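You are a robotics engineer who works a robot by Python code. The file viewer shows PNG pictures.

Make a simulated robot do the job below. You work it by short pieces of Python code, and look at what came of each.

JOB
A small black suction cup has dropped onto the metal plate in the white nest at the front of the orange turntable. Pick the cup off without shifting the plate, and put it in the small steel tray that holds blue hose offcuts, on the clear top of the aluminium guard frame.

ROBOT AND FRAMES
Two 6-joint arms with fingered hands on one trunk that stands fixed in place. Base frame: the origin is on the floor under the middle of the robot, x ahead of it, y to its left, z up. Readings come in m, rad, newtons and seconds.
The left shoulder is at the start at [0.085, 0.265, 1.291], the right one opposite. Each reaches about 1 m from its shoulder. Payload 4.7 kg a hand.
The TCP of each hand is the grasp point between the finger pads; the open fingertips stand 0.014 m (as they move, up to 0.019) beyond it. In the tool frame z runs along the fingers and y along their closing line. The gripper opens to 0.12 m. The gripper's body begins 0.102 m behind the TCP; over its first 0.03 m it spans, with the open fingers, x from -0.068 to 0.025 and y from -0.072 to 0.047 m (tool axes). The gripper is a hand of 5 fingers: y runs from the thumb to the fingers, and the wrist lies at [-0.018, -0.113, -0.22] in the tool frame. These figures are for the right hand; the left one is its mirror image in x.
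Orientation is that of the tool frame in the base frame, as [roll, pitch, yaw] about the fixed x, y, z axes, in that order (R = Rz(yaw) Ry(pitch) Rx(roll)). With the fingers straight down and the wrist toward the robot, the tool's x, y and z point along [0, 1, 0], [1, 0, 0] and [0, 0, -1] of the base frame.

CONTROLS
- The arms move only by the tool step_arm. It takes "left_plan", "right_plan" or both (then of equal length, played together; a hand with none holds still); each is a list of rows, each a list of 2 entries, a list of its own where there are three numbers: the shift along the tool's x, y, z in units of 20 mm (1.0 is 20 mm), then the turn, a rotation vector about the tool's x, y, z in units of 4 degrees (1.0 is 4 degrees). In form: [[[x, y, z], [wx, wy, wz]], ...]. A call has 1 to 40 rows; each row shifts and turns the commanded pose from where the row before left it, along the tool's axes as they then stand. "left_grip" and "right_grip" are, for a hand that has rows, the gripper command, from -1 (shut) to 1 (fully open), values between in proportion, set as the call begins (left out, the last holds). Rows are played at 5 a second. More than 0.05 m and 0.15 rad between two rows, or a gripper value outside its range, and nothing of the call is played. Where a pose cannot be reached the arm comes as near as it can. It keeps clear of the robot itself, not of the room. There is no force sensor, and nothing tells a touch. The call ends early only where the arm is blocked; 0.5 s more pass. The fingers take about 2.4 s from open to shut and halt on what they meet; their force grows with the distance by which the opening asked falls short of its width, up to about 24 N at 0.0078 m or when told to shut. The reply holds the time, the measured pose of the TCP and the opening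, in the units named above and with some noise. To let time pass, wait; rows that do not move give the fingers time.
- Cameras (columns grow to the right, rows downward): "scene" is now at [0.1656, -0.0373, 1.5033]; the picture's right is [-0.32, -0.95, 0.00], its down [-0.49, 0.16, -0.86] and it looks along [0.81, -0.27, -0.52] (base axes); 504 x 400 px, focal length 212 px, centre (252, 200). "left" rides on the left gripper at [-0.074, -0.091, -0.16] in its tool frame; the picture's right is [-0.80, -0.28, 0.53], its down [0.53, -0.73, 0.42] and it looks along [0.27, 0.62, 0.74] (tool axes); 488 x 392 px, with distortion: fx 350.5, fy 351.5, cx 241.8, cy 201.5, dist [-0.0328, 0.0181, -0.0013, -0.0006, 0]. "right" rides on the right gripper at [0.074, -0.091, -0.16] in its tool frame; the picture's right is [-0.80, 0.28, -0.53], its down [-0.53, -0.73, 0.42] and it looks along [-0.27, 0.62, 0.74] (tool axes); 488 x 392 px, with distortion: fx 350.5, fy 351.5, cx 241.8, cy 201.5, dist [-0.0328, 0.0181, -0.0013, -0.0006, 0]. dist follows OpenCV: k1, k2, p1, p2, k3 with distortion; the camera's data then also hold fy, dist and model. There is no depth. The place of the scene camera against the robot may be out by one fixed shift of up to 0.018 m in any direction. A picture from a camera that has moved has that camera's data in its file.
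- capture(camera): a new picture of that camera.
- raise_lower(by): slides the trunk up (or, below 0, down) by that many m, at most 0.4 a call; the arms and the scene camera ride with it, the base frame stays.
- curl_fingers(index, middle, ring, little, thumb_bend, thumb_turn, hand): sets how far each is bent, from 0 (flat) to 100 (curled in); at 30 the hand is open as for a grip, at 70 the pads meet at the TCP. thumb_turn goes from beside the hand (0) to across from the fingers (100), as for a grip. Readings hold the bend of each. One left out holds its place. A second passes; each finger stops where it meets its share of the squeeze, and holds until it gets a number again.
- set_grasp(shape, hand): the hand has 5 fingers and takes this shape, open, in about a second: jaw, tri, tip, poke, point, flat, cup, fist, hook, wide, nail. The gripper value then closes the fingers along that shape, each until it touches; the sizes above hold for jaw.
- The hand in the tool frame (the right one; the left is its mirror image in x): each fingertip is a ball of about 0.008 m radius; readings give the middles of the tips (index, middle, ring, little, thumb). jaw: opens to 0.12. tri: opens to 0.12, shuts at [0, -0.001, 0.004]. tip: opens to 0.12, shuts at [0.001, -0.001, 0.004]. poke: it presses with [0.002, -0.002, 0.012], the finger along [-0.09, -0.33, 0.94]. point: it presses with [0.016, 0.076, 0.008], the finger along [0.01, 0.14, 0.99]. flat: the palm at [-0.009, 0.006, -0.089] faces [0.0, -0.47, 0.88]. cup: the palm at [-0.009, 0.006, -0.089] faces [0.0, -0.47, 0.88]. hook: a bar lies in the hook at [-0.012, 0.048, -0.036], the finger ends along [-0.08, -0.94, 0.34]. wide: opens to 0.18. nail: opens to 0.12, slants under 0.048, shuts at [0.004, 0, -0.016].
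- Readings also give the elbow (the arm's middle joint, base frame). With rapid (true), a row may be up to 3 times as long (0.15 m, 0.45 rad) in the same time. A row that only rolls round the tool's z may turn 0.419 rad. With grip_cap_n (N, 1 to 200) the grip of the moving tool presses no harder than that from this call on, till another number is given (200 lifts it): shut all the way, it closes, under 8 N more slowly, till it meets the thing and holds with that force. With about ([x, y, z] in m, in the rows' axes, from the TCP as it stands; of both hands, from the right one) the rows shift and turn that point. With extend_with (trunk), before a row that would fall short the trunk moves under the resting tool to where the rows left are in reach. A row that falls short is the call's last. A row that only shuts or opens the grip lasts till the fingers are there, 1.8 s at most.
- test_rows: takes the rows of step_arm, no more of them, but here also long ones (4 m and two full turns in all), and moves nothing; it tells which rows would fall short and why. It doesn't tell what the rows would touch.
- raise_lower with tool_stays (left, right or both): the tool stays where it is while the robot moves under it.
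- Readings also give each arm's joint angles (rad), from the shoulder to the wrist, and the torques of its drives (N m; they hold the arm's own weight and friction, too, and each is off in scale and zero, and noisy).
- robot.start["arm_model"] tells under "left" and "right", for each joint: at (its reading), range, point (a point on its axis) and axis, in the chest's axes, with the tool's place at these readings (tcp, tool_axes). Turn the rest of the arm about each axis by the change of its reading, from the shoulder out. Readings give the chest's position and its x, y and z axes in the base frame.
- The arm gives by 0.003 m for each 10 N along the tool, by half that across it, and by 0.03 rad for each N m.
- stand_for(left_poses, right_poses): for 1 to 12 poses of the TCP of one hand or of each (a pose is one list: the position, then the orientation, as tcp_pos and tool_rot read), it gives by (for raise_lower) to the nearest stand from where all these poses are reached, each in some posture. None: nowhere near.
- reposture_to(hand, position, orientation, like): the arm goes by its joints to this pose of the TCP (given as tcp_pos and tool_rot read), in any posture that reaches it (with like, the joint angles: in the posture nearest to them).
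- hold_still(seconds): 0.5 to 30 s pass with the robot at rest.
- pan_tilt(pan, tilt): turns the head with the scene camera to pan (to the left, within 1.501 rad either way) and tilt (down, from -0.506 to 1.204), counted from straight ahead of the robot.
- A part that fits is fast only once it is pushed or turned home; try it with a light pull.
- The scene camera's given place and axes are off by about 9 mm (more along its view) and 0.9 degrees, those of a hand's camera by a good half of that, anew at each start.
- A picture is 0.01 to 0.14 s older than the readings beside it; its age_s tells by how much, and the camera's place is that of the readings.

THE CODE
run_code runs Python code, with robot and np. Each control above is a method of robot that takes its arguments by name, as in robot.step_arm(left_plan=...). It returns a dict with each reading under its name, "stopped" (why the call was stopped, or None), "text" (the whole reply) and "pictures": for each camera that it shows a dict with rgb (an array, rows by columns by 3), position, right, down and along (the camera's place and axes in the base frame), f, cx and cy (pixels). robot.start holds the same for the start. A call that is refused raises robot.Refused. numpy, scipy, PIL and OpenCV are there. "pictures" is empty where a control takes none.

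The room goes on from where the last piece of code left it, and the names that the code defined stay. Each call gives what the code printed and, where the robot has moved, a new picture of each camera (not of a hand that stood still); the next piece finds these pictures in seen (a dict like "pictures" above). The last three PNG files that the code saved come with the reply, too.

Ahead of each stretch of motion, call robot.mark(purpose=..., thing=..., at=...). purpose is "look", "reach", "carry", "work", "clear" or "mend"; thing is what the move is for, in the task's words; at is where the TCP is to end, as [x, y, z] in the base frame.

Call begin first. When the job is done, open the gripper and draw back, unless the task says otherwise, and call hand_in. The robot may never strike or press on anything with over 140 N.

Request:
begin()

```text
The code runs in /workdir/runs/start0.
clock: 0.0
left_tcp_pos: [0.6887, 0.4945, 1.1526]
left_tool_rot: [-3.141, 0.0, 1.572]
left_width: 0.1195
left_shape: jaw
left_bend: [30.0, 30.0, 30.0, 30.0, 30.0, 97.0]
left_fingertips: [[-0.0068, 0.0677, 0.0038], [0.0128, 0.068, 0.0057], [0.0326, 0.0688, -0.0001], [0.0505, 0.0672, -0.0215], [0.0, -0.0685, 0.003]]
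left_joint angles: [0.752, 0.977, 0.0, 1.696, 0.929, -1.726, 0.305]
left_joint torques: [15.54, 22.97, -0.24, 5.45, -0.38, 1.48, 0.17]
left_elbow: [0.3321, 0.5856, 1.1597]
right_tcp_pos: [0.5075, -0.5062, 1.2904]
right_tool_rot: [-3.139, -0.001, 1.571]
right_width: 0.1196
right_shape: jaw
right_bend: [30.0, 30.0, 30.0, 30.0, 30.0, 97.0]
right_fingertips: [[0.0064, 0.0681, 0.0042], [-0.0137, 0.0681, 0.0045], [-0.0332, 0.0686, 0.0005], [-0.051, 0.0667, -0.0215], [-0.0008, -0.0689, 0.0038]]
right_joint angles: [0.417, 1.873, 0.0, 2.025, -1.457, 1.243, -2.552]
right_joint torques: [12.42, 20.53, 0.65, -3.22, -0.77, -1.14, 0.05]
right_elbow: [0.1085, -0.6722, 1.4262]
trunk travel left (down, up): [-0.762, 0.178]
chest position: [0.0048, -0.0011, 1.2861]
chest axes: [[1.0, 0.0002, -0.0035], [-0.0002, 1.0, 0.0003], [0.0035, -0.0003, 1.0]]
head pan, tilt: [-0.323, 0.541]
at 0 s; pictures: scene, right, left
```

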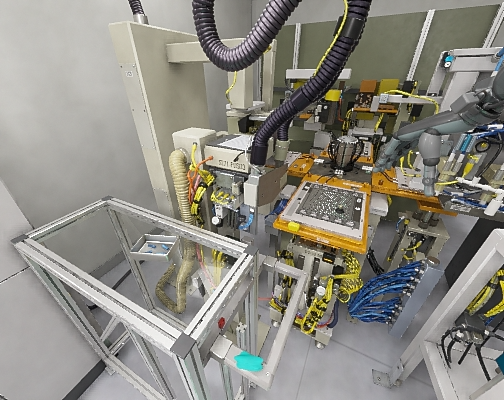

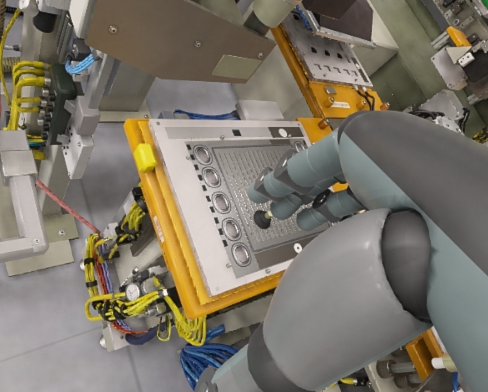

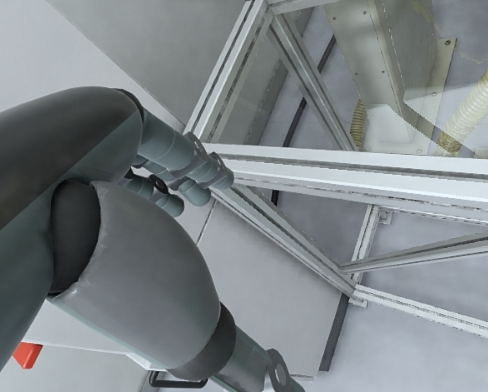

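```python
from PIL import Image
import cv2, os
print(os.getcwd())
S=robot.start
print(S.keys())
for k,p in S['pictures'].items():
    print(k,{a:b for a,b in p.items() if a!='rgb'})
def crop(p,box,sc,name):
    im=Image.fromarray(p['rgb'] if isinstance(p,dict) else p).crop(box)
    im=im.resize((im.width*sc,im.height*sc),Image.LANCZOS); im.save(name)
crop(S['pictures']['scene'],(250,130,450,290),6,'a.png')
crop(S['pictures']['right'],(150,100,380,300),5,'b.png')
crop(S['pictures']['scene'],(0,170,280,400),4,'c.png')
print(S['arm_model'])
```

```text
/workdir/runs/start0
dict_keys(['stopped', 'text', 'clock', 'left_tcp_pos', 'left_tool_rot', 'left_width', 'left_shape', 'left_bend', 'left_fingertips', 'left_joint angles', 'left_joint torques', 'left_elbow', 'right_tcp_pos', 'right_tool_rot', 'right_width', 'right_shape', 'right_bend', 'right_fingertips', 'right_joint angles', 'right_joint torques', 'right_elbow', 'trunk travel left (down, up)', 'chest position', 'chest axes', 'head pan, tilt', 'pictures', 'arm_model'])
scene {'position': array([ 0.1656, -0.0373,  1.5033]), 'right': array([-3.169e-01, -9.485e-01,  9.000e-04]), 'down': array([-0.4919,  0.1635, -0.8552]), 'along': array([ 0.811 , -0.2714, -0.5183]), 'f': 212.3, 'cx': 252.0, 'cy': 200.0, 'age_s': 0.05}
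right {'position': array([ 0.4165, -0.4331,  1.4491]), 'right': array([ 0.2794, -0.8043,  0.5245]), 'down': array([-0.7327, -0.5316, -0.4249]), 'along': array([ 0.6206, -0.2656, -0.7377]), 'f': 350.5, 'cx': 241.8, 'cy': 201.5, 'fy': 351.5, 'dist': array([-0.0328,  0.0181, -0.0013, -0.0006,  0.    ]), 'model': 'radial', 'age_s': 0.026}
left {'position': array([0.5978, 0.4223, 1.3134]), 'right': array([-0.2805, -0.8029, -0.526 ]), 'down': array([-0.733 ,  0.5329, -0.4227]), 'along': array([ 0.6197,  0.2669, -0.738 ]), 'f': 350.5, 'cx': 241.8, 'cy': 201.5, 'fy': 351.5, 'dist': array([-0.0328,  0.0181, -0.0013, -0.0006,  0.    ]), 'model': 'radial', 'age_s': 0.044}
{'left': {'at': [0.75154, 0.97721, 0.0, 1.69698, 0.92782, -1.72631, 0.30491], 'range': [[-1.15192, 2.96706], [-0.40143, 2.56563], [0.0, 0.0], [0.03491, 2.51327], [-2.86234, 2.86234], [-2.00713, 2.00713], [-3.00197, 3.00197]], 'point': [[0.0655, 0.1916, 0.0005], [0.0808, 0.2654, 0.0063], [0.1491, 0.3636, -0.0395], [0.3321, 0.5862, -0.125], [0.4206, 0.5791, -0.0613], [0.5659, 0.5134, 0.0927], [0.5992, 0.5133, 0.049]], 'axis': [[0.001, -0.9554, -0.2953], [0.7284, -0.2016, 0.6549], [0.0, 0.0, 0.0], [0.4301, -0.6094, -0.666], [-0.6554, 0.2966, -0.6946], [-0.2389, -0.9539, -0.1818], [-0.6063, 0.0003, 0.7952]], 'slides': [False, False, False, False, False, False, False], 'tcp': [0.6805, 0.4954, -0.127], 'tool_axes': [[0.0002, 1.0, -0.0002], [1.0, -0.0002, 0.0057], [0.0057, -0.0002, -1.0]]}, 'right': {'at': [0.41801, 1.87274, 0.0, 2.02545, -1.45752, 1.2432, -2.55132], 'range': [[-1.15192, 2.96706], [-0.40143, 2.56563], [0.0, 0.0], [0.03491, 2.51327], [-2.86234, 2.86234], [-2.00713, 2.00713], [-3.00197, 3.00197]], 'point': [[0.0655, -0.1909, 0.0006], [0.0746, -0.2659, 0.0025], [0.0744, -0.3882, 0.0406], [0.1034, -0.6697, 0.1422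], [0.2019, -0.6407, 0.1794], [0.3839, -0.5239, 0.2283], [0.4172, -0.5239, 0.1845]], 'axis': [[-0.001, -0.9553, 0.2958], [-0.9126, -0.1201, -0.3909], [0.0, 0.0, 0.0], [-0.4089, 0.2722, 0.871], [0.8207, 0.5271, 0.2206], [-0.4427, 0.8306, -0.3377], [0.6061, -0.0003, -0.7954]], 'slides': [False, False, False, False, False, False, False], 'tcp': [0.4985, -0.5061, 0.0086], 'tool_axes': [[-0.0001, 1.0, -0.0004], [1.0, 0.0001, 0.0054], [0.0054, -0.0004, -1.0]]}}
at 0 s; pictures: a.png, b.png, c.png
```

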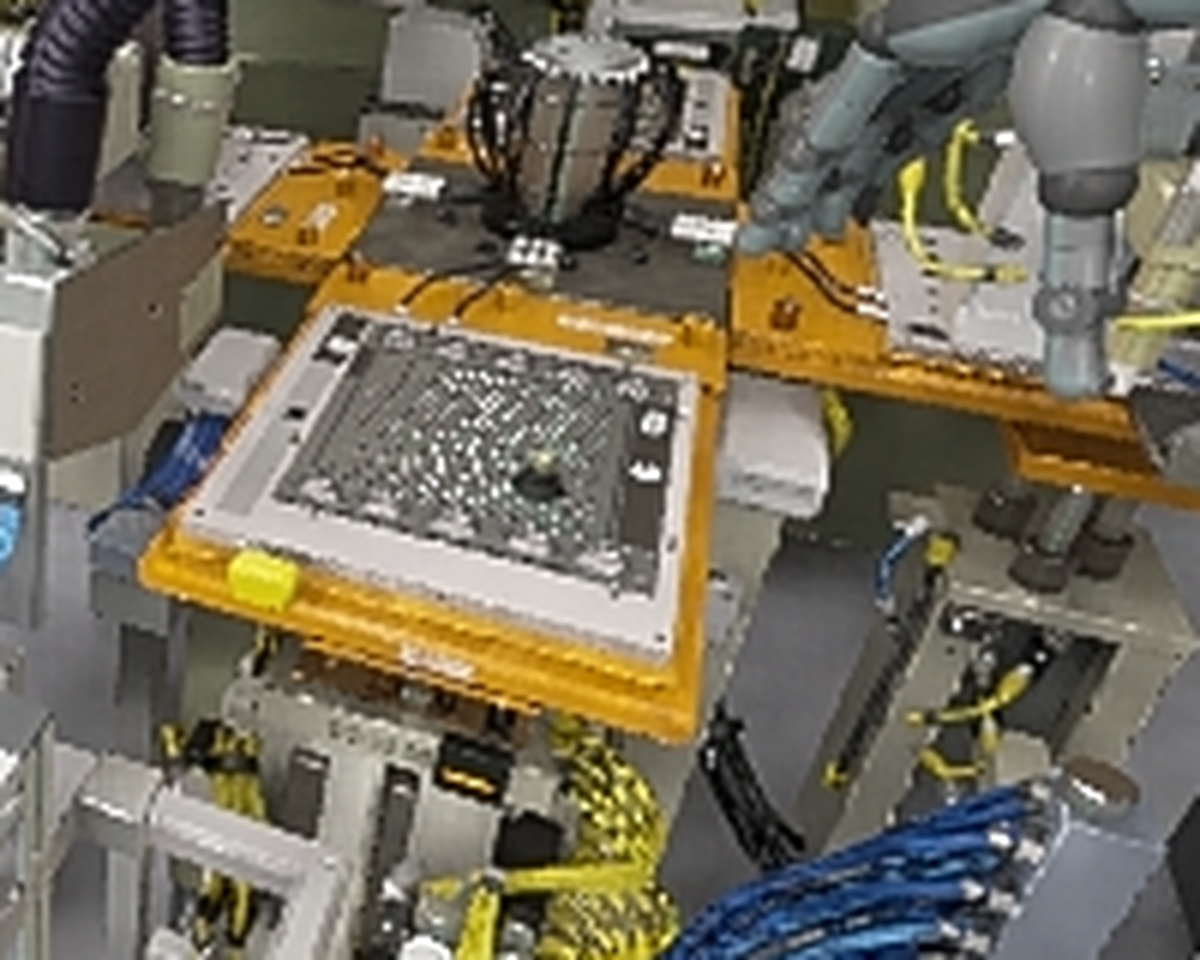

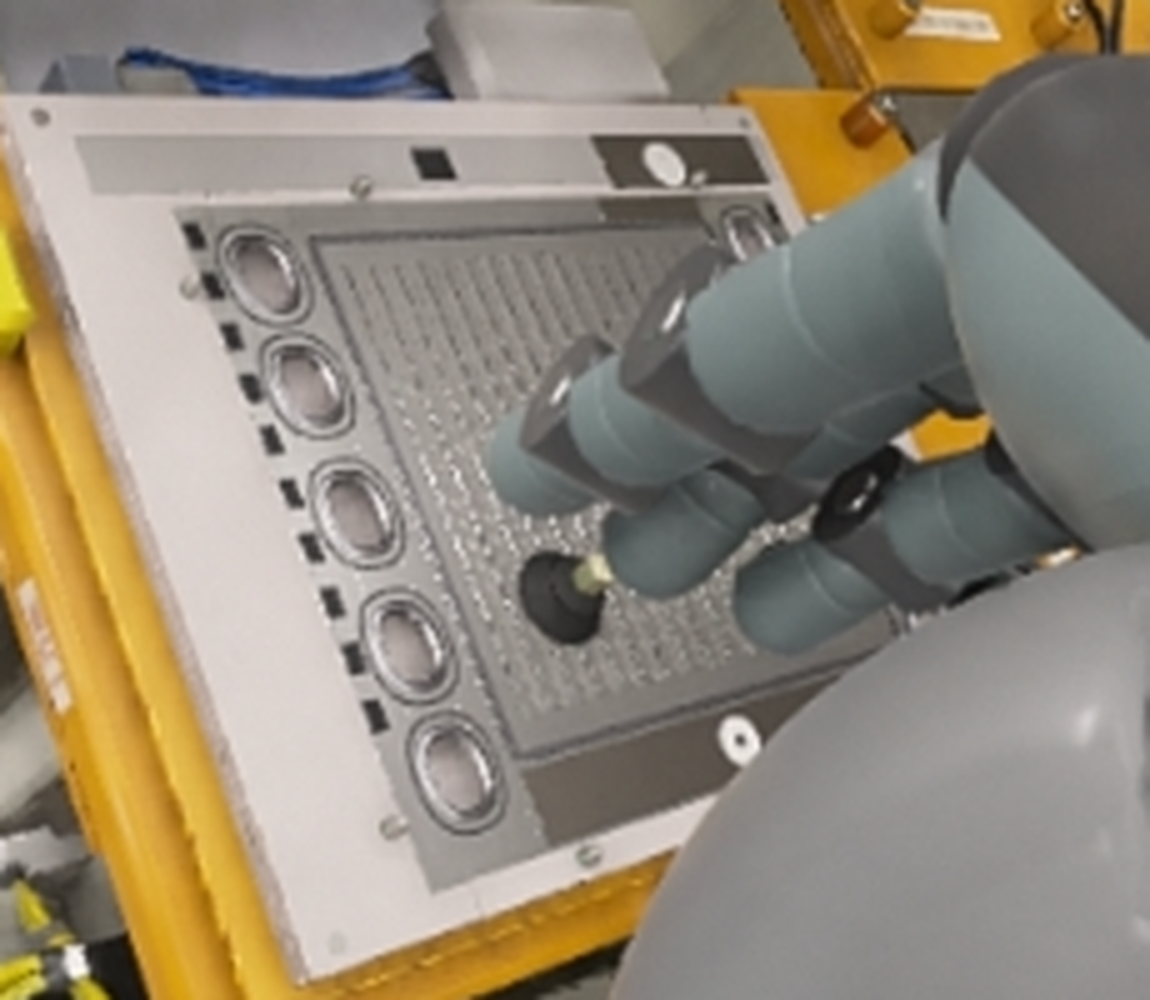

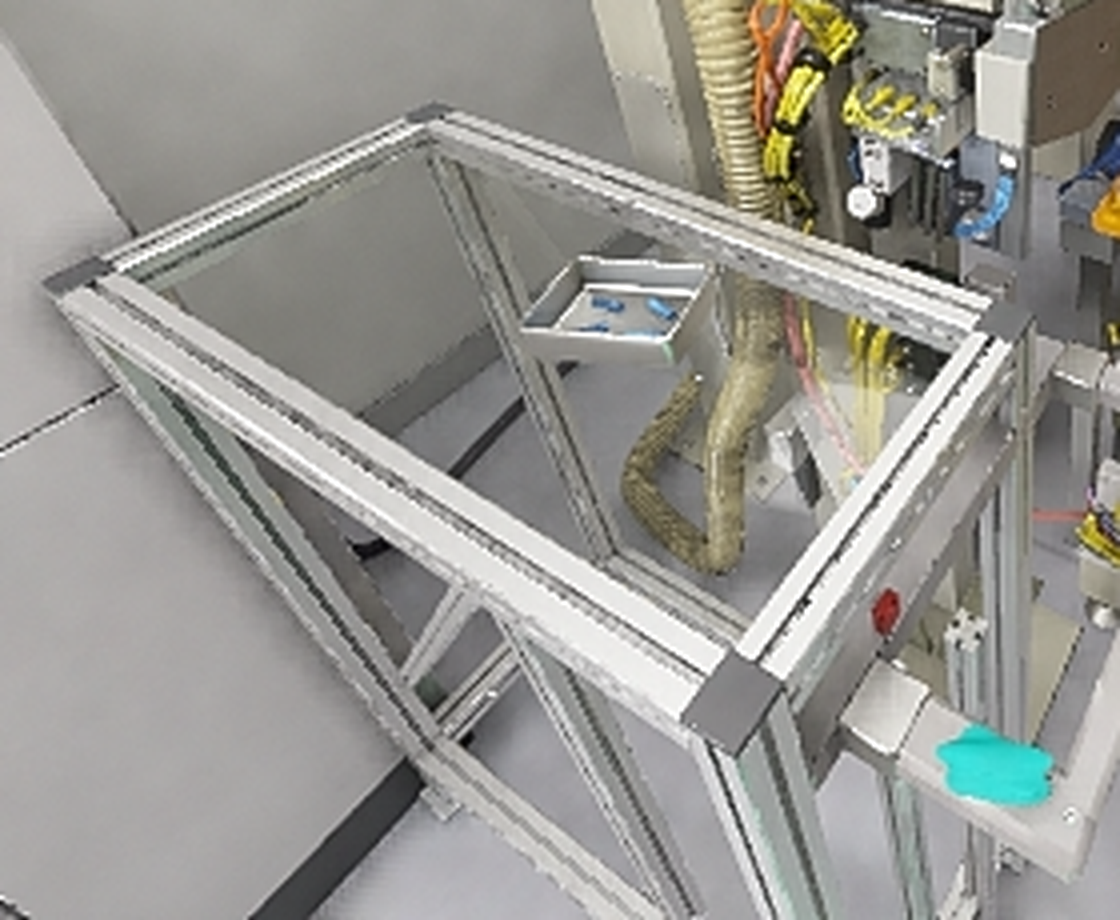

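```python
from scipy.spatial.transform import Rotation as Rot
def ray(p,uv):
    fx=p['f'];fy=p.get('fy',fx)
    if 'dist' in p:
        K=np.array([[fx,0,p['cx']],[0,fy,p['cy']],[0,0,1]])
        x,y=cv2.undistortPoints(np.array([[uv]],float),K,np.array(p['dist']))[0,0]
    else:
        x=(uv[0]-p['cx'])/fx;y=(uv[1]-p['cy'])/fy
    d=x*np.array(p['right'])+y*np.array(p['down'])+np.array(p['along'])
    return np.array(p['position']),d/np.linalg.norm(d)
def tri(obs):
    A=np.zeros((3,3));b=np.zeros(3);rs=[]
    for p,uv in obs:
        o,d=ray(p,uv);M=np.eye(3)-np.outer(d,d);A+=M;b+=M@o;rs.append((o,M))
    X=np.linalg.solve(A,b)
    return X,[round(float(np.linalg.norm(M@(X-o))),4) for o,M in rs]
def onz(p,uv,z):
    o,d=ray(p,uv);return o+d*(z-o[2])/d[2]
def proj(p,X):
    X=np.atleast_2d(X)-p['position']
    c=np.stack([X@p['right'],X@p['down'],X@p['along']],1)
    fx=p['f'];fy=p.get('fy',fx)
    K=np.array([[fx,0,p['cx']],[0,fy,p['cy']],[0,0,1]])
    return cv2.projectPoints(c,np.zeros(3),np.zeros(3),K,np.array(p.get('dist',np.zeros(5))))[0][:,0]
np.set_printoptions(precision=4,suppress=True)
P0=S['pictures'];sc=P0['scene'];rc=P0['right'];lc=P0['left']
A=lambda x,y:(250+x/6-.5,130+y/6-.5);B=lambda x,y:(150+x/5-.5,100+y/5-.5);C=lambda x,y:(x/4-.5,170+y/4-.5)
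for n,a,b in [('cup',A(541,484),B(561,597)),('stem',A(545,458),B(597,568)),('screwFR',A(661,638),B(337,942)),('screwFL',A(200,513),B(40,117)),('white disc',A(646,470),B(740,740)),('discL',A(340,345),B(664,163)),('blk',A(296,412),B(433,163))]:
    print(n,tri([(sc,a),(rc,b)]))
print('frame corner',tri([(sc,C(78,277)),(lc,(190,140))]))
for z in (0.95,1.0,1.05,1.1):
    print(z,[onz(sc,C(*q),z) for q in [(78,277),(430,110),(1005,318),(735,700),(620,310)]])
crop(lc,(0,0,488,392),2,'a.png');crop(sc,(0,0,504,400),2,'b.png');crop(rc,(0,0,488,392),2,'c.png')
```

```text
cup (array([ 0.7918, -0.6517,  0.9805]), [0.0089, 0.0089])
stem (array([ 0.7939, -0.6513,  1.0024]), [0.009, 0.009])
screwFR (array([ 0.637 , -0.6234,  0.9659]), [0.0105, 0.0105])
screwFL (array([ 0.8541, -0.4064,  0.9681]), [0.0086, 0.0086])
white disc (array([ 0.786 , -0.7432,  0.9763]), [0.0083, 0.0083])
discL (array([ 1.0421, -0.6355,  0.9749]), [0.0076, 0.0076])
blk (array([ 0.9513, -0.54  ,  0.9738]), [0.0077, 0.0077])
frame corner (array([1.0077, 0.5813, 0.9896]), [0.016, 0.016])
0.95 [array([1.0414, 0.6176, 0.95  ]), array([1.2948, 0.3711, 0.95  ]), array([ 0.7063, -0.2136,  0.95  ]), array([0.4566, 0.0366, 0.95  ]), array([0.828 , 0.1193, 0.95  ])]
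1.0 [array([0.9622, 0.5584, 1.    ]), array([1.1928, 0.3342, 1.    ]), array([ 0.6574, -0.1977,  1.    ]), array([0.4303, 0.0299, 1.    ]), array([0.7681, 0.1052, 1.    ])]
1.05 [array([0.8831, 0.4993, 1.05  ]), array([1.0907, 0.2973, 1.05  ]), array([ 0.6085, -0.1818,  1.05  ]), array([0.404 , 0.0233, 1.05  ]), array([0.7083, 0.091 , 1.05  ])]
1.1 [array([0.804 , 0.4401, 1.1   ]), array([0.9887, 0.2604, 1.1   ]), array([ 0.5597, -0.1658,  1.1   ]), array([0.3777, 0.0166, 1.1   ]), array([0.6484, 0.0768, 1.1   ])]
at 0 s; pictures: a.png, b.png, c.png
```

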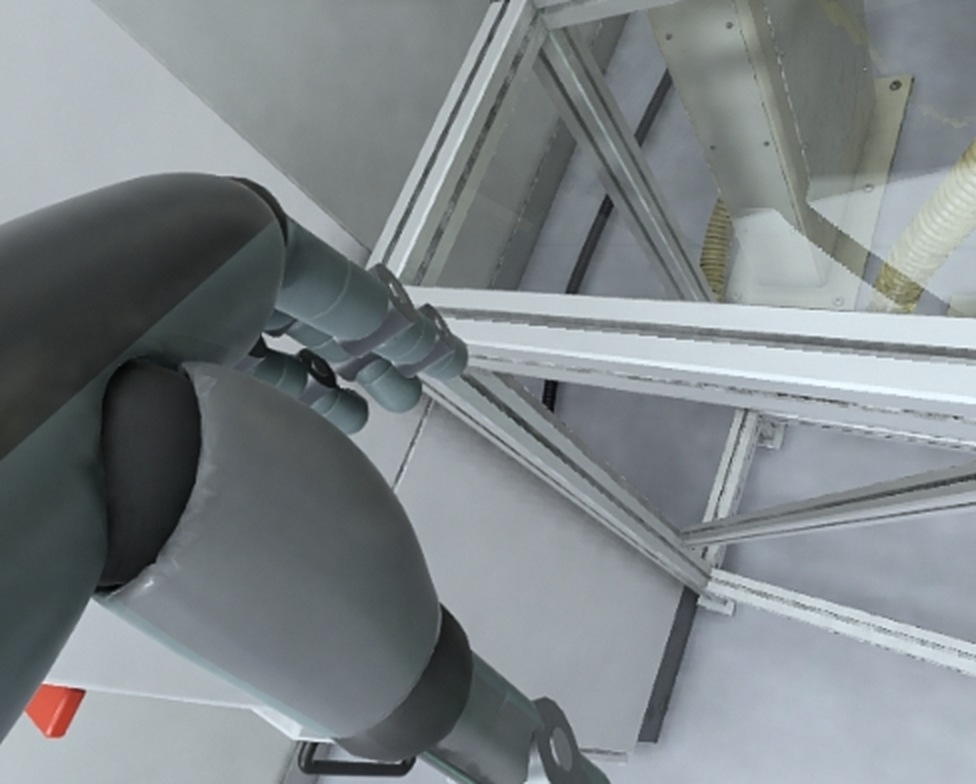

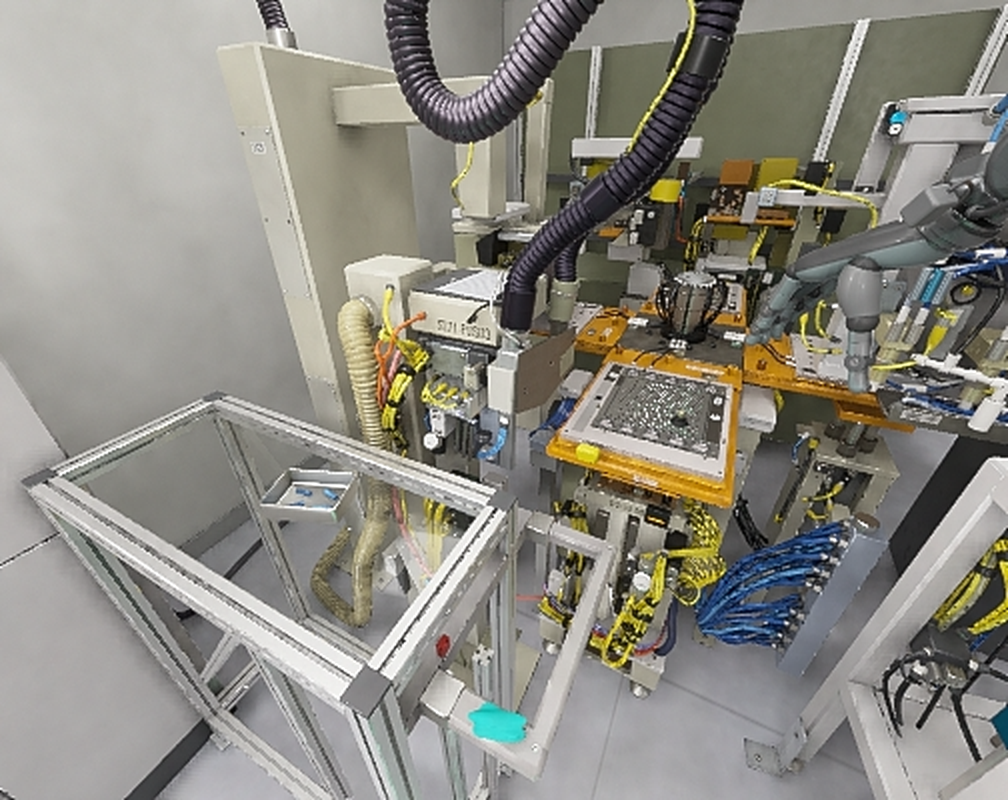

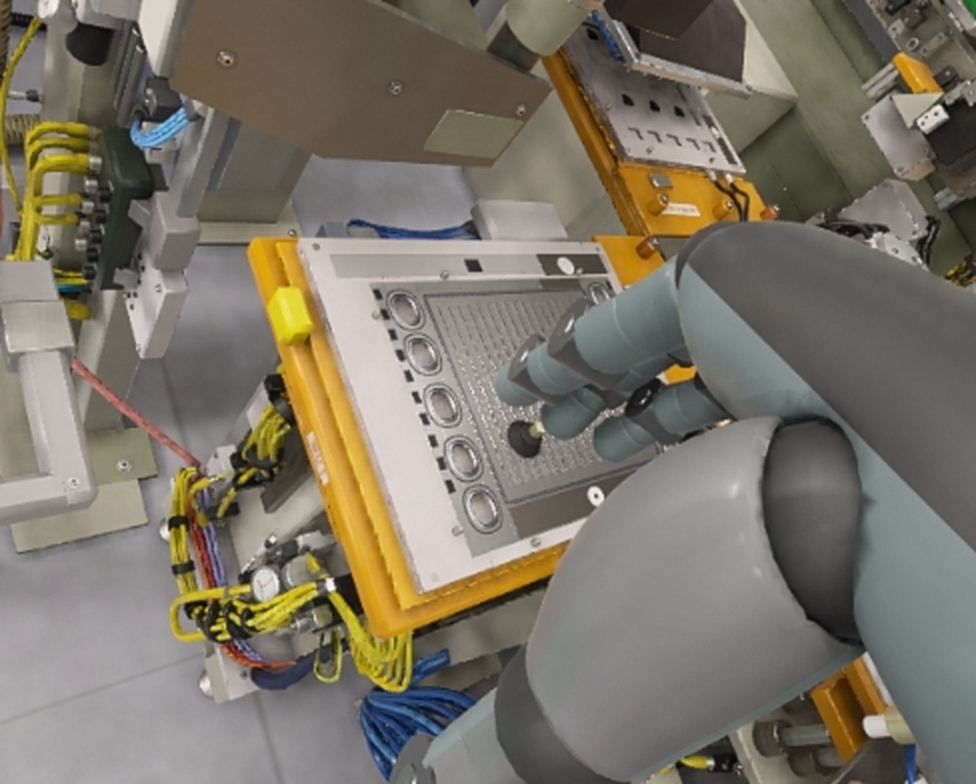

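```python
H=lambda x,y:(x/2-.5,y/2-.5)
for n,a,b in [('brown botfront',A(48,458),H(172,85)),('brown topback',A(224,203),H(552,88)),('brown botback',A(218,325),H(495,165)),('screw',A(78,398),H(226,58)),('screw2',A(153,308),H(395,88)),('yellow',A(263,575),H(290,312)),('orange FR',A(697,715),H(385,632)),('orange FL',A(140,570),H(250,245)),('bar corner',H(537,748),H(73,484)),('bar corner2',H(607,552),H(73,484))]:
    print(n,tri([(sc,a),(rc,b)]))
def Rm(rpy): return Rot.from_euler('xyz',rpy).as_matrix()
def down(yaw_deg,): return Rm([np.pi,0,np.radians(yaw_deg)])
def rows_to(p0,R0,poses):
    rows=[];p=np.array(p0,float);R=R0
    for q,Q in poses:
        rows.append([(R.T@(np.array(q)-p)/0.02).tolist(),(Rot.from_matrix(R.T@Q).as_rotvec()/np.radians(4)).tolist()])
        p=np.array(q,float);R=Q
    return rows
p0=np.array(S['right_tcp_pos']);R0=Rm(S['right_tool_rot'])
for yaw in (90,75,60):
    r=robot.test_rows(right_plan=rows_to(p0,R0,[([0.79,-0.65,1.10],down(yaw)),([0.79,-0.65,1.0],down(yaw)),([0.79,-0.65,1.10],down(yaw)),([0.58,-0.40,1.15],down(90)),([0.58,-0.1,1.15],down(105)),([0.77,0.1,1.12],down(120)),([0.77,0.1,1.0],down(120))]))
    print(yaw,r['text'])
```

```text
brown botfront (array([ 0.8107, -0.272 ,  1.0692]), [0.0074, 0.0074])
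brown topback (array([ 1.026 , -0.4988,  1.1331]), [0.0069, 0.0069])
brown botback (array([ 1.031 , -0.5036,  1.0251]), [0.0108, 0.0108])
screw (array([ 0.8233, -0.296 ,  1.1039]), [0.009, 0.009])
screw2 (array([ 0.9189, -0.3914,  1.1054]), [0.0061, 0.0061])
yellow (array([ 0.7827, -0.42  ,  0.9605]), [0.0091, 0.0091])
orange FR (array([ 0.5853, -0.6075,  0.9512]), [0.0111, 0.0111])
orange FL (array([ 0.8449, -0.3572,  0.9329]), [0.0074, 0.0074])
bar corner (array([ 0.6907, -0.2671,  0.252 ]), [0.1235, 0.1235])
bar corner2 (array([ 0.5939, -0.3625,  0.892 ]), [0.0112, 0.0112])
90 right hand would fall short: row 1, 2, 3, 4, 5, 6, 7 (row 1: joint 6 at its end (1 is at the shoulder); short by 0.14 m and 0.0 rad; another posture of the arm reaches the last pose; with extend_with the robot looks for a place from which the rows are in reach)
right fingertips at the last pose, as now bent (base frame): [[0.822, 0.138, 0.996], [0.832, 0.121, 0.995], [0.843, 0.104, 1.0], [0.85, 0.088, 1.022], [0.707, 0.064, 0.997]]
75 right hand would fall short: row 1, 2, 3, 5, 6, 7 (row 1: joint 6 at its end (1 is at the shoulder); short by 0.042 m and 0.017 rad; another posture of the arm reaches the last pose; with extend_with the robot looks for a place from which the rows are in reach)
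right fingertips at the last pose, as now bent (base frame): [[0.822, 0.138, 0.996], [0.832, 0.121, 0.995], [0.843, 0.104, 1.0], [0.851, 0.088, 1.022], [0.707, 0.064, 0.997]]
60 right hand would fall short: row 5, 6, 7 (row 5: joint 5 at its end (1 is at the shoulder); short by 0.262 m and 0.227 rad; another posture of the arm reaches the last pose; with extend_with the robot looks for a place from which the rows are in reach)
right fingertips at the last pose, as now bent (base frame): [[0.822, 0.138, 0.996], [0.832, 0.121, 0.995], [0.843, 0.104, 1.0], [0.85, 0.088, 1.022], [0.707, 0.064, 0.997]]
at 0 s; pictures: scene
```

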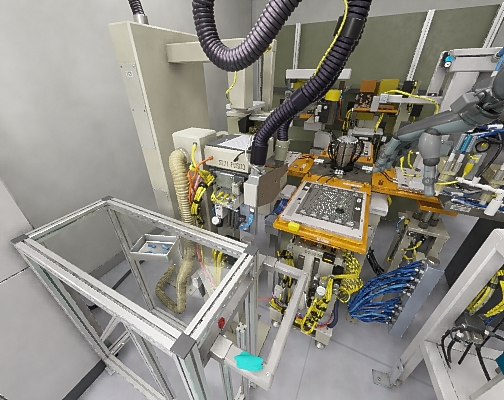

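```python
from scipy.optimize import least_squares
AM=S['arm_model']['right']
cp=np.array(S['chest position']);CA=np.array(S['chest axes']).T
qa=np.array(AM['at']);rng=np.array(AM['range'])
def fk(q,dz=0,pts=False):
    R=np.eye(3);t=np.zeros(3);P=[]
    for i in range(7):
        pt=np.array(AM['point'][i]);P.append(R@pt+t)
        if i==2: continue
        ax=np.array(AM['axis'][i]);ax/=np.linalg.norm(ax)
        Ri=Rot.from_rotvec(ax*(q[i]-qa[i])).as_matrix()
        t=t+R@(pt-Ri@pt);R=R@Ri
    p=CA@(R@np.array(AM['tcp'])+t)+cp+[0,0,dz];Rt=CA@R@np.array(AM['tool_axes']).T
    if pts: return p,Rt,np.array([CA@x+cp+[0,0,dz] for x in P])
    return p,Rt
idx=[0,1,3,4,5,6]
def ik(p,R,q0,dz=0,lim=False):
    def f(x):
        q=np.zeros(7);q[idx]=x;a,b=fk(q,dz)
        return np.r_[a-p,0.3*Rot.from_matrix(R.T@b).as_rotvec()]
    kw=dict(bounds=(rng[idx,0],rng[idx,1])) if lim else {}
    s=least_squares(f,np.array(q0)[idx],**kw)
    q=np.zeros(7);q[idx]=s.x
    return q,np.linalg.norm(s.fun)
print(fk(qa))
def trace(way,q,dz=0,n=6):
    p,R=fk(q,dz)
    for P,Q in way:
        rv=Rot.from_matrix(R.T@Q).as_rotvec()
        for s in np.linspace(0,1,n+1)[1:]:
            q,e=ik(p+(np.array(P)-p)*s,R@Rot.from_rotvec(rv*s).as_matrix(),q,dz)
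        p=np.array(P);R=Q
        J=fk(q,dz,True)[2]
        print(np.round(P,2),np.round(q[idx],2),round(e,4),'OUT' if ((q<rng[:,0])|(q>rng[:,1])).any() else '', 'elbow',np.round(J[3],2),'wrist',np.round(J[5],2))
    return q
for yaw,y2 in ((60,120),(45,90),(60,90)):
    print(yaw,y2)
    trace([([0.79,-0.65,1.10],down(yaw)),([0.79,-0.65,1.0],down(yaw)),([0.79,-0.65,1.10],down(yaw)),([0.64,-0.40,1.15],down(yaw*.67+y2*.33)),([0.64,-0.15,1.15],down(yaw*.33+y2*.67)),([0.77,0.1,1.12],down(y2)),([0.77,0.1,1.0],down(y2))],qa)
```

```text
(array([ 0.5034, -0.5071,  1.2928]), array([[-0.0003,  1.    ,  0.0019],
       [ 1.    ,  0.0003, -0.0001],
       [-0.0001,  0.0019, -1.    ]]))
60 120
[ 0.79 -0.65  1.1 ] [ 0.92  0.87  1.04 -2.66  1.48 -2.82] 0.0  elbow [ 0.39 -0.54  1.18] wrist [ 0.68 -0.61  1.32]
[ 0.79 -0.65  1.  ] [ 0.8   0.81  1.01 -2.68  1.32 -2.8 ] 0.0  elbow [ 0.38 -0.53  1.13] wrist [ 0.68 -0.61  1.22]
[ 0.79 -0.65  1.1 ] [ 0.92  0.87  1.04 -2.66  1.48 -2.82] 0.0  elbow [ 0.39 -0.54  1.18] wrist [ 0.68 -0.61  1.32]
[ 0.64 -0.4   1.15] [ 0.77  0.79  2.01 -2.43  2.05 -2.52] 0.0 OUT elbow [ 0.37 -0.53  1.11] wrist [ 0.53 -0.4   1.37]
[ 0.64 -0.15  1.15] [ 0.94  0.13  2.05 -2.9   2.28 -2.89] 0.0 OUT elbow [ 0.45 -0.26  1.06] wrist [ 0.53 -0.19  1.37]
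[0.77 0.1  1.12] [ 1.21 -0.18  1.21 -3.02  1.67 -3.12] 0.0 OUT elbow [ 0.46 -0.1   1.14] wrist [0.68 0.03 1.34]
[0.77 0.1  1.  ] [ 1.02 -0.25  1.18 -3.11  1.49 -3.2 ] 0.0 OUT elbow [ 0.42 -0.1   1.07] wrist [0.68 0.03 1.22]
45 90
[ 0.79 -0.65  1.1 ] [ 0.95  0.83  1.04 -2.85  1.56 -2.58] 0.0  elbow [ 0.41 -0.53  1.18] wrist [ 0.7  -0.58  1.32]
[ 0.79 -0.65  1.  ] [ 0.83  0.77  1.01 -2.88  1.41 -2.54] 0.0 OUT elbow [ 0.39 -0.52  1.13] wrist [ 0.7  -0.58  1.22]
[ 0.79 -0.65  1.1 ] [ 0.95  0.83  1.04 -2.85  1.56 -2.58] 0.0  elbow [ 0.41 -0.53  1.18] wrist [ 0.7  -0.58  1.32]
[ 0.64 -0.4   1.15] [ 0.81  0.66  2.02 -2.75  2.26 -2.39] 0.0 OUT elbow [ 0.4  -0.48  1.1 ] wrist [ 0.53 -0.36  1.37]
[ 0.64 -0.15  1.15] [ 0.96 -0.02  2.03 -3.45  2.35 -2.87] 0.0 OUT elbow [ 0.44 -0.2   1.06] wrist [ 0.53 -0.14  1.37]
[0.77 0.1  1.12] [ 1.23 -0.28  1.18 -3.4   1.74 -2.7 ] 0.0 OUT elbow [ 0.44 -0.07  1.15] wrist [0.66 0.08 1.34]
[0.77 0.1  1.  ] [ 1.03 -0.34  1.15 -3.51  1.53 -2.71] 0.0 OUT elbow [ 0.4  -0.06  1.08] wrist [0.66 0.08 1.22]
60 90
[ 0.79 -0.65  1.1 ] [ 0.92  0.87  1.04 -2.66  1.48 -2.82] 0.0  elbow [ 0.39 -0.54  1.18] wrist [ 0.68 -0.61  1.32]
[ 0.79 -0.65  1.  ] [ 0.8   0.81  1.01 -2.68  1.32 -2.8 ] 0.0  elbow [ 0.38 -0.53  1.13] wrist [ 0.68 -0.61  1.22]
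[ 0.79 -0.65  1.1 ] [ 0.92  0.87  1.04 -2.66  1.48 -2.82] 0.0  elbow [ 0.39 -0.54  1.18] wrist [ 0.68 -0.61  1.32]
[ 0.64 -0.4   1.15] [ 0.79  0.73  2.03 -2.58  2.16 -2.44] 0.0 OUT elbow [ 0.38 -0.51  1.11] wrist [ 0.53 -0.38  1.37]
[ 0.64 -0.15  1.15] [ 0.96  0.01  2.04 -3.34  2.34 -2.87] 0.0 OUT elbow [ 0.44 -0.21  1.06] wrist [ 0.53 -0.15  1.37]
[0.77 0.1  1.12] [ 1.23 -0.28  1.18 -3.4   1.74 -2.7 ] 0.0 OUT elbow [ 0.44 -0.07  1.15] wrist [0.66 0.08 1.34]
[0.77 0.1  1.  ] [ 1.03 -0.34  1.15 -3.51  1.53 -2.71] 0.0 OUT elbow [ 0.4  -0.06  1.08] wrist [0.66 0.08 1.22]
at 0 s; pictures: none, as the robot has not moved
```

```python
def ori(yaw,a=0,b=0): return down(yaw)@Rot.from_rotvec([np.radians(a),0,0]).as_matrix()@Rot.from_rotvec([0,np.radians(b),0]).as_matrix()
def marg(q): return np.min(np.minimum(q-rng[:,0],rng[:,1]-q)[idx])
qc=np.array([0.8,0.81,0,1.01,-2.68,1.32,-2.8]);qt=np.array([1.02,-0.25,0,1.18,-3.11,1.49,-3.2])
for dz in (0,0.15):
  for a in (0,-20):
    for b in (-30,-15,0,15,30):
        best=[]
        for P,q0,ys in (([0.79,-0.65,1.0],qc,range(30,100,10)),([0.77,0.1,1.02],qt,range(80,170,10))):
            L=[]
            for y in ys:
                q,e=ik(np.array(P),ori(y,a,b),q0,dz)
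                if e<1e-3:L.append((round(marg(q),2),y,np.round(q[idx],2)))
            best.append(max(L,key=lambda t:t[0]) if L else None)
        print(dz,a,b,best)
print(ori(90,-20,0),ori(90,0,20))
```

```text
0 0 -30 [(np.float64(-0.24), 80, array([ 0.78,  0.7 ,  1.13, -3.02,  1.33, -3.25])), (np.float64(-0.72), 130, array([ 0.97, -0.42,  1.25, -3.58,  1.4 , -3.59]))]
0 0 -15 [(np.float64(-0.04), 70, array([ 0.82,  0.75,  1.04, -2.85,  1.35, -3.04])), (np.float64(-0.46), 130, array([ 1.02, -0.31,  1.23, -3.27,  1.5 , -3.47]))]
0 0 0 [(np.float64(0.18), 60, array([ 0.8 ,  0.81,  1.01, -2.68,  1.32, -2.8 ])), (np.float64(-0.23), 120, array([ 1.05, -0.24,  1.19, -3.1 ,  1.52, -3.19]))]
0 0 15 [(np.float64(0.33), 50, array([ 0.72,  0.86,  1.06, -2.53,  1.24, -2.53])), (np.float64(-0.09), 110, array([ 1.01, -0.19,  1.23, -2.95,  1.5 , -2.94]))]
0 0 30 [(np.float64(0.5), 50, array([ 0.63,  0.92,  1.06, -2.25,  1.04, -2.5 ])), (np.float64(0.14), 110, array([ 0.97, -0.11,  1.21, -2.67,  1.41, -2.86]))]
0 -20 -30 [(np.float64(-0.13), 90, array([ 0.53,  0.77,  1.39, -2.93,  0.97, -3.13])), (np.float64(-0.72), 130, array([ 0.72, -0.5 ,  1.49, -3.58,  1.07, -3.64]))]
0 -20 -15 [(np.float64(0.03), 80, array([ 0.56,  0.81,  1.34, -2.78,  1.  , -2.97])), (np.float64(-0.55), 130, array([ 0.78, -0.37,  1.5 , -3.25,  1.22, -3.55]))]
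0 -20 0 [(np.float64(0.21), 70, array([ 0.55,  0.86,  1.3 , -2.64,  0.97, -2.79])), (np.float64(-0.31), 120, array([ 0.8 , -0.31,  1.48, -3.13,  1.26, -3.31]))]
0 -20 15 [(np.float64(0.32), 60, array([ 0.51,  0.89,  1.29, -2.54,  0.88, -2.59])), (np.float64(-0.15), 110, array([ 0.78, -0.26,  1.49, -3.02,  1.23, -3.1 ]))]
0 -20 30 [(np.float64(0.37), 50, array([ 0.45,  0.9 ,  1.3 , -2.49,  0.73, -2.37])), (np.float64(-0.05), 100, array([ 0.73, -0.23,  1.51, -2.92,  1.14, -2.91]))]
0.15 0 -30 [(np.float64(-0.27), 80, array([ 0.7 ,  0.59,  0.88, -3.13,  1.01, -3.18])), (np.float64(-0.76), 140, array([ 0.76, -0.41,  1.12, -3.48,  1.06, -3.77]))]
0.15 0 -15 [(np.float64(-0.07), 70, array([ 0.75,  0.64,  0.79, -2.93,  1.03, -3.03])), (np.float64(-0.49), 130, array([ 0.85, -0.34,  1.04, -3.33,  1.17, -3.49]))]
0.15 0 0 [(np.float64(0.12), 60, array([ 0.73,  0.69,  0.77, -2.74,  1.  , -2.85])), (np.float64(-0.29), 120, array([ 0.89, -0.27,  1.01, -3.15,  1.2 , -3.26]))]
0.15 0 15 [(np.float64(0.29), 50, array([ 0.66,  0.73,  0.81, -2.58,  0.93, -2.63])), (np.float64(-0.12), 110, array([ 0.86, -0.22,  1.03, -2.99,  1.18, -3.05]))]
0.15 0 30 [(np.float64(0.38), 40, array([ 0.55,  0.75,  0.91, -2.48,  0.79, -2.36])), (np.float64(0.01), 100, array([ 0.78, -0.19,  1.1 , -2.85,  1.1 , -2.86]))]
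0.15 -20 -30 [(np.float64(-0.22), 90, array([ 0.47,  0.62,  1.13, -3.09,  0.64, -3.09])), (np.float64(-0.77), 130, array([ 0.56, -0.48,  1.25, -3.63,  0.7 , -3.57]))]
0.15 -20 -15 [(np.float64(-0.03), 80, array([ 0.49,  0.67,  1.09, -2.89,  0.68, -2.99])), (np.float64(-0.63), 130, array([ 0.61, -0.37,  1.28, -3.23,  0.86, -3.63]))]
0.15 -20 0 [(np.float64(0.13), 70, array([ 0.49,  0.7 ,  1.05, -2.72,  0.66, -2.87])), (np.float64(-0.42), 120, array([ 0.64, -0.32,  1.27, -3.12,  0.91, -3.42]))]
0.15 -20 15 [(np.float64(0.26), 60, array([ 0.47,  0.73,  1.02, -2.56,  0.57, -2.75])), (np.float64(-0.24), 110, array([ 0.63, -0.27,  1.26, -2.97,  0.89, -3.24]))]
0.15 -20 30 [(np.float64(0.38), 50, array([ 0.43,  0.73,  1.  , -2.43,  0.43, -2.62])), (np.float64(-0.11), 100, array([ 0.59, -0.24,  1.25, -2.82,  0.8 , -3.11]))]
[[ 0.      0.9397  0.342 ]
 [ 1.     -0.     -0.    ]
 [ 0.      0.342  -0.9397]] [[ 0.      1.      0.    ]
 [ 0.9397 -0.      0.342 ]
 [ 0.342   0.     -0.9397]]
at 0 s; pictures: none, as the robot has not moved
```

```python
qf=np.array([0.92,0.87,0,1.04,0.48,-1.48,0.32])
box=np.array([[x,y,z] for x in(-0.068,0.028) for y in(-0.079,0.086) for z in(-0.154,0.013)]+[[0.074,-0.091,-0.16]])
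from PIL import ImageDraw
def sweep(q1,name=None):
    im=Image.fromarray(sc['rgb']).resize((1008,800),Image.LANCZOS);d=ImageDraw.Draw(im)
    for s in np.linspace(0,1,11):
        q=qa+(q1-qa)*s;p,R,J=fk(q,0,True);b=p+box@R.T
        print(round(s,1),np.round(p,2),'z',np.round(R[:,2],2),'min',np.round(b.min(0),2),'max',np.round(b.max(0),2),'wr',np.round(J[5],2))
        u=proj(sc,p)[0]*2;d.ellipse([u[0]-3,u[1]-3,u[0]+3,u[1]+3],fill='red')
    if name: im.save(name)
for P,y in (([0.77,-0.64,1.12],75),([0.70,-0.61,1.12],75)):
    q1,e=ik(np.array(P),down(y),qf);print(P,q1,e);sweep(q1,'a.png')
for dz in (0,0.1,0.17):
    print(dz)
    q1,e=ik(np.array([0.79,-0.65,1.1]),down(75),qf,dz)
    trace([([0.79,-0.65,1.0],down(75)),([0.79,-0.65,1.08],down(75)),([0.68,-0.40,1.10],down(85)),([0.66,-0.25,1.10],down(90)),([0.67,-0.1,1.10],down(95)),([0.77,0.1,1.10],down(105)),([0.77,0.1,1.0],down(105))],q1,dz)
```

```text
[0.77, -0.64, 1.12] [ 0.8851  0.9441  0.      1.1137  0.7074 -1.4857  0.1084] 2.9511666811467545e-15
0.0 [ 0.5  -0.51  1.29] z [ 0. -0. -1.] min [ 0.41 -0.58  1.28] max [ 0.59 -0.43  1.45] wr [ 0.39 -0.52  1.51]
0.1 [ 0.55 -0.43  1.35] z [ 0.16  0.56 -0.82] min [ 0.44 -0.59  1.3 ] max [ 0.64 -0.39  1.52] wr [ 0.41 -0.55  1.51]
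0.2 [ 0.59 -0.4   1.45] z [ 0.25  0.91 -0.32] min [ 0.47 -0.59  1.38] max [ 0.68 -0.36  1.57] wr [ 0.42 -0.58  1.51]
0.3 [ 0.62 -0.44  1.56] z [0.29 0.91 0.31] min [ 0.49 -0.61  1.44] max [ 0.71 -0.39  1.61] wr [ 0.44 -0.61  1.5 ]
0.4 [ 0.64 -0.53  1.63] z [0.29 0.53 0.8 ] min [ 0.51 -0.67  1.45] max [ 0.73 -0.46  1.68] wr [ 0.47 -0.63  1.48]
0.5 [ 0.67 -0.65  1.64] z [ 0.29 -0.07  0.96] min [ 0.54 -0.73  1.47] max [ 0.76 -0.56  1.68] wr [ 0.49 -0.64  1.46]
0.6 [ 0.7  -0.76  1.58] z [ 0.31 -0.63  0.71] min [ 0.56 -0.82  1.42] max [ 0.79 -0.59  1.64] wr [ 0.52 -0.65  1.44]
0.7 [ 0.73 -0.82  1.46] z [ 0.33 -0.93  0.18] min [ 0.59 -0.87  1.35] max [ 0.82 -0.64  1.55] wr [ 0.55 -0.66  1.42]
0.8 [ 0.76 -0.82  1.33] z [ 0.31 -0.86 -0.41] min [ 0.63 -0.88  1.27] max [ 0.85 -0.66  1.48] wr [ 0.59 -0.66  1.39]
0.9 [ 0.78 -0.75  1.2 ] z [ 0.2  -0.49 -0.85] min [ 0.66 -0.82  1.16] max [ 0.87 -0.6   1.39] wr [ 0.62 -0.65  1.37]
1.0 [ 0.77 -0.64  1.12] z [-0.  0. -1.] min [ 0.68 -0.73  1.11] max [ 0.86 -0.54  1.28] wr [ 0.66 -0.63  1.34]
[0.7, -0.61, 1.12] [ 0.6886  1.047   0.      1.4823  0.8322 -1.5765  0.3266] 1.8913455141065842e-09
0.0 [ 0.5  -0.51  1.29] z [ 0. -0. -1.] min [ 0.41 -0.58  1.28] max [ 0.59 -0.43  1.45] wr [ 0.39 -0.52  1.51]
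0.1 [ 0.54 -0.42  1.34] z [ 0.12  0.56 -0.82] min [ 0.44 -0.57  1.29] max [ 0.63 -0.38  1.51] wr [ 0.4  -0.54  1.5 ]
0.2 [ 0.57 -0.38  1.43] z [ 0.2   0.93 -0.32] min [ 0.46 -0.56  1.36] max [ 0.66 -0.34  1.56] wr [ 0.42 -0.56  1.49]
0.3 [ 0.6  -0.4   1.53] z [0.25 0.92 0.3 ] min [ 0.47 -0.57  1.4 ] max [ 0.69 -0.35  1.58] wr [ 0.43 -0.58  1.48]
0.4 [ 0.63 -0.48  1.6 ] z [0.29 0.54 0.79] min [ 0.49 -0.63  1.42] max [ 0.72 -0.41  1.66] wr [ 0.45 -0.59  1.47]
0.5 [ 0.66 -0.59  1.61] z [ 0.36 -0.05  0.93] min [ 0.51 -0.68  1.44] max [ 0.75 -0.49  1.66] wr [ 0.47 -0.6   1.45]
0.6 [ 0.69 -0.69  1.56] z [ 0.44 -0.59  0.68] min [ 0.53 -0.76  1.4 ] max [ 0.78 -0.51  1.62] wr [ 0.49 -0.61  1.43]
0.7 [ 0.72 -0.75  1.45] z [ 0.47 -0.87  0.15] min [ 0.56 -0.8   1.33] max [ 0.8  -0.57  1.53] wr [ 0.51 -0.61  1.41]
0.8 [ 0.73 -0.75  1.32] z [ 0.42 -0.8  -0.44] min [ 0.59 -0.82  1.26] max [ 0.82 -0.59  1.47] wr [ 0.54 -0.61  1.39]
0.9 [ 0.73 -0.7   1.2 ] z [ 0.25 -0.45 -0.86] min [ 0.6  -0.77  1.16] max [ 0.82 -0.55  1.39] wr [ 0.56 -0.61  1.36]
1.0 [ 0.7  -0.61  1.12] z [-0.  0. -1.] min [ 0.61 -0.7   1.11] max [ 0.79 -0.51  1.28] wr [ 0.59 -0.6   1.34]
0
[ 0.79 -0.65  1.  ] [ 0.81  0.85  0.95  0.66 -1.25  0.03] 0.0  elbow [ 0.37 -0.55  1.14] wrist [ 0.68 -0.64  1.22]
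[ 0.79 -0.65  1.08] [ 0.9   0.9   0.98  0.67 -1.38  0.04] 0.0  elbow [ 0.38 -0.55  1.18] wrist [ 0.68 -0.64  1.3 ]
[ 0.68 -0.4   1.1 ] [ 0.72  0.72  1.88  0.64 -1.89  0.45] 0.0  elbow [ 0.37 -0.51  1.08] wrist [ 0.57 -0.41  1.32]
[ 0.66 -0.25  1.1 ] [ 0.8   0.33  2.03  0.32 -2.14  0.36] 0.0 OUT elbow [ 0.41 -0.36  1.03] wrist [ 0.55 -0.27  1.32]
[ 0.67 -0.1   1.1 ] [ 0.88 -0.07  1.92 -0.08 -2.12  0.15] 0.0 OUT elbow [ 0.42 -0.19  1.03] wrist [ 0.56 -0.13  1.32]
[0.77 0.1  1.1 ] [ 1.17 -0.25  1.22 -0.1  -1.67  0.22] 0.0  elbow [ 0.44 -0.08  1.13] wrist [0.66 0.05 1.32]
[0.77 0.1  1.  ] [ 1.01 -0.3   1.19 -0.18 -1.5   0.18] 0.0  elbow [ 0.41 -0.08  1.07] wrist [0.66 0.05 1.22]
0.1
[ 0.79 -0.65  1.  ] [ 0.75  0.77  0.81  0.65 -1.06 -0.03] 0.0  elbow [ 0.37 -0.53  1.2 ] wrist [ 0.68 -0.64  1.22]
[ 0.79 -0.65  1.08] [ 0.79  0.83  0.93  0.66 -1.22  0.02] 0.0  elbow [ 0.37 -0.54  1.23] wrist [ 0.68 -0.64  1.3 ]
[ 0.68 -0.4   1.1 ] [ 0.55  0.62  1.86  0.51 -1.72  0.37] 0.0  elbow [ 0.32 -0.49  1.12] wrist [ 0.57 -0.41  1.32]
[ 0.66 -0.25  1.1 ] [ 0.61  0.24  2.    0.19 -1.94  0.25] 0.0  elbow [ 0.35 -0.34  1.07] wrist [ 0.55 -0.27  1.32]
[ 0.67 -0.1   1.1 ] [ 0.68 -0.15  1.89 -0.17 -1.89  0.07] 0.0  elbow [ 0.35 -0.17  1.07] wrist [ 0.56 -0.13  1.32]
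[0.77 0.1  1.1 ] [ 1.01 -0.3   1.19 -0.18 -1.5   0.18] 0.0  elbow [ 0.41 -0.08  1.17] wrist [0.66 0.05 1.32]
[0.77 0.1  1.  ] [ 0.9  -0.32  1.08 -0.22 -1.29  0.17] 0.0  elbow [ 0.38 -0.08  1.14] wrist [0.66 0.05 1.22]
0.17
[ 0.79 -0.65  1.  ] [ 0.76  0.71  0.61  0.66 -0.88 -0.13] 0.0  elbow [ 0.38 -0.51  1.26] wrist [ 0.68 -0.64  1.22]
[ 0.79 -0.65  1.08] [ 0.75  0.78  0.83  0.65 -1.08 -0.02] 0.0  elbow [ 0.37 -0.53  1.28] wrist [ 0.68 -0.64  1.3 ]
[ 0.68 -0.4   1.1 ] [ 0.46  0.55  1.8   0.43 -1.59  0.31] 0.0  elbow [ 0.29 -0.47  1.15] wrist [ 0.57 -0.41  1.32]
[ 0.66 -0.25  1.1 ] [ 0.49  0.18  1.94  0.12 -1.77  0.19] 0.0  elbow [ 0.31 -0.32  1.1 ] wrist [ 0.55 -0.27  1.32]
[ 0.67 -0.1   1.1 ] [ 0.56 -0.18  1.84 -0.19 -1.72  0.03] 0.0  elbow [ 0.31 -0.17  1.11] wrist [ 0.56 -0.13  1.32]
[0.77 0.1  1.1 ] [ 0.93 -0.32  1.12 -0.21 -1.35  0.17] 0.0  elbow [ 0.39 -0.08  1.22] wrist [0.66 0.05 1.32]
[0.77 0.1  1.  ] [ 0.85 -0.32  0.93 -0.24 -1.11  0.19] 0.0  elbow [ 0.37 -0.09  1.2 ] wrist [0.66 0.05 1.22]
at 0 s; pictures: a.png
```

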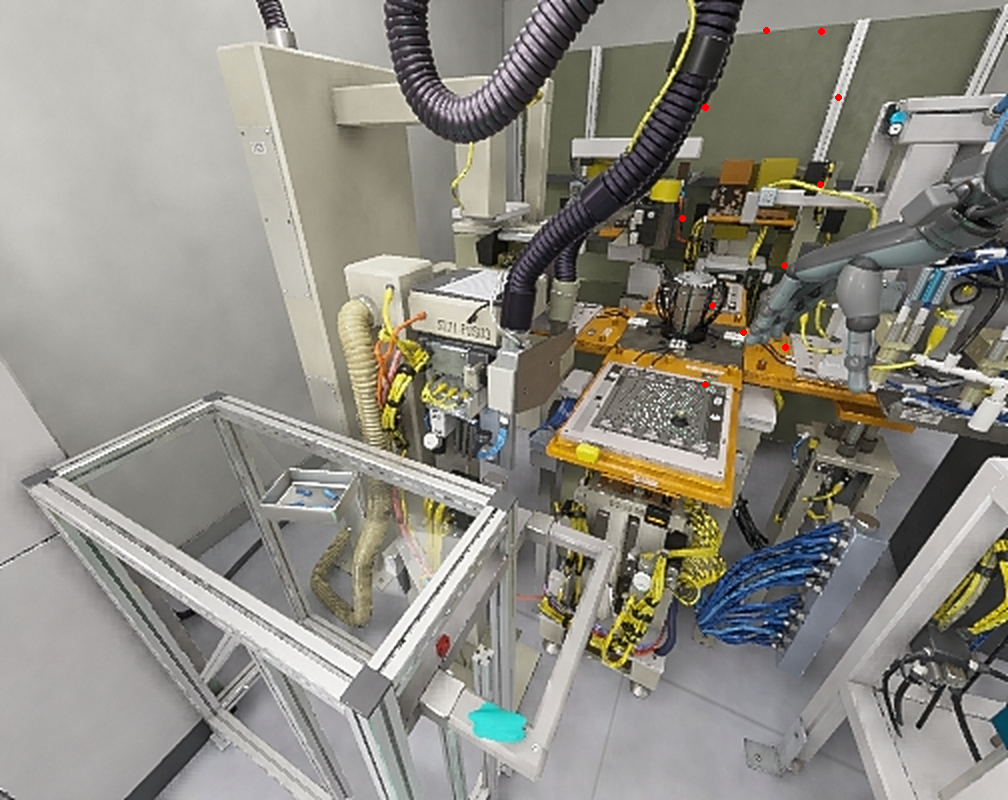

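```python
def avg(cam,n=6):
    L=[robot.capture(camera=cam)['pictures'][cam] for _ in range(n)]
    p=dict(L[-1]);p['rgb']=np.mean([l['rgb'] for l in L],0).round().astype(np.uint8)
    for k in('position','right','down','along'):p[k]=np.mean([l[k] for l in L],0)
    return p
sc1=avg('scene');lc1=avg('left');rc1=avg('right')
crop(sc1,(0,180,140,400),5,'a.png');crop(lc1,(170,0,410,330),4,'b.png');crop(sc1,(120,220,200,275),12,'c.png')
print(sc1['position'],lc1['position'],rc1['position'])
```

```text
[ 0.1656 -0.0373  1.5033] [0.5978 0.4223 1.3134] [ 0.4165 -0.4331  1.4491]
at 0 s; pictures: a.png, b.png, c.png
```

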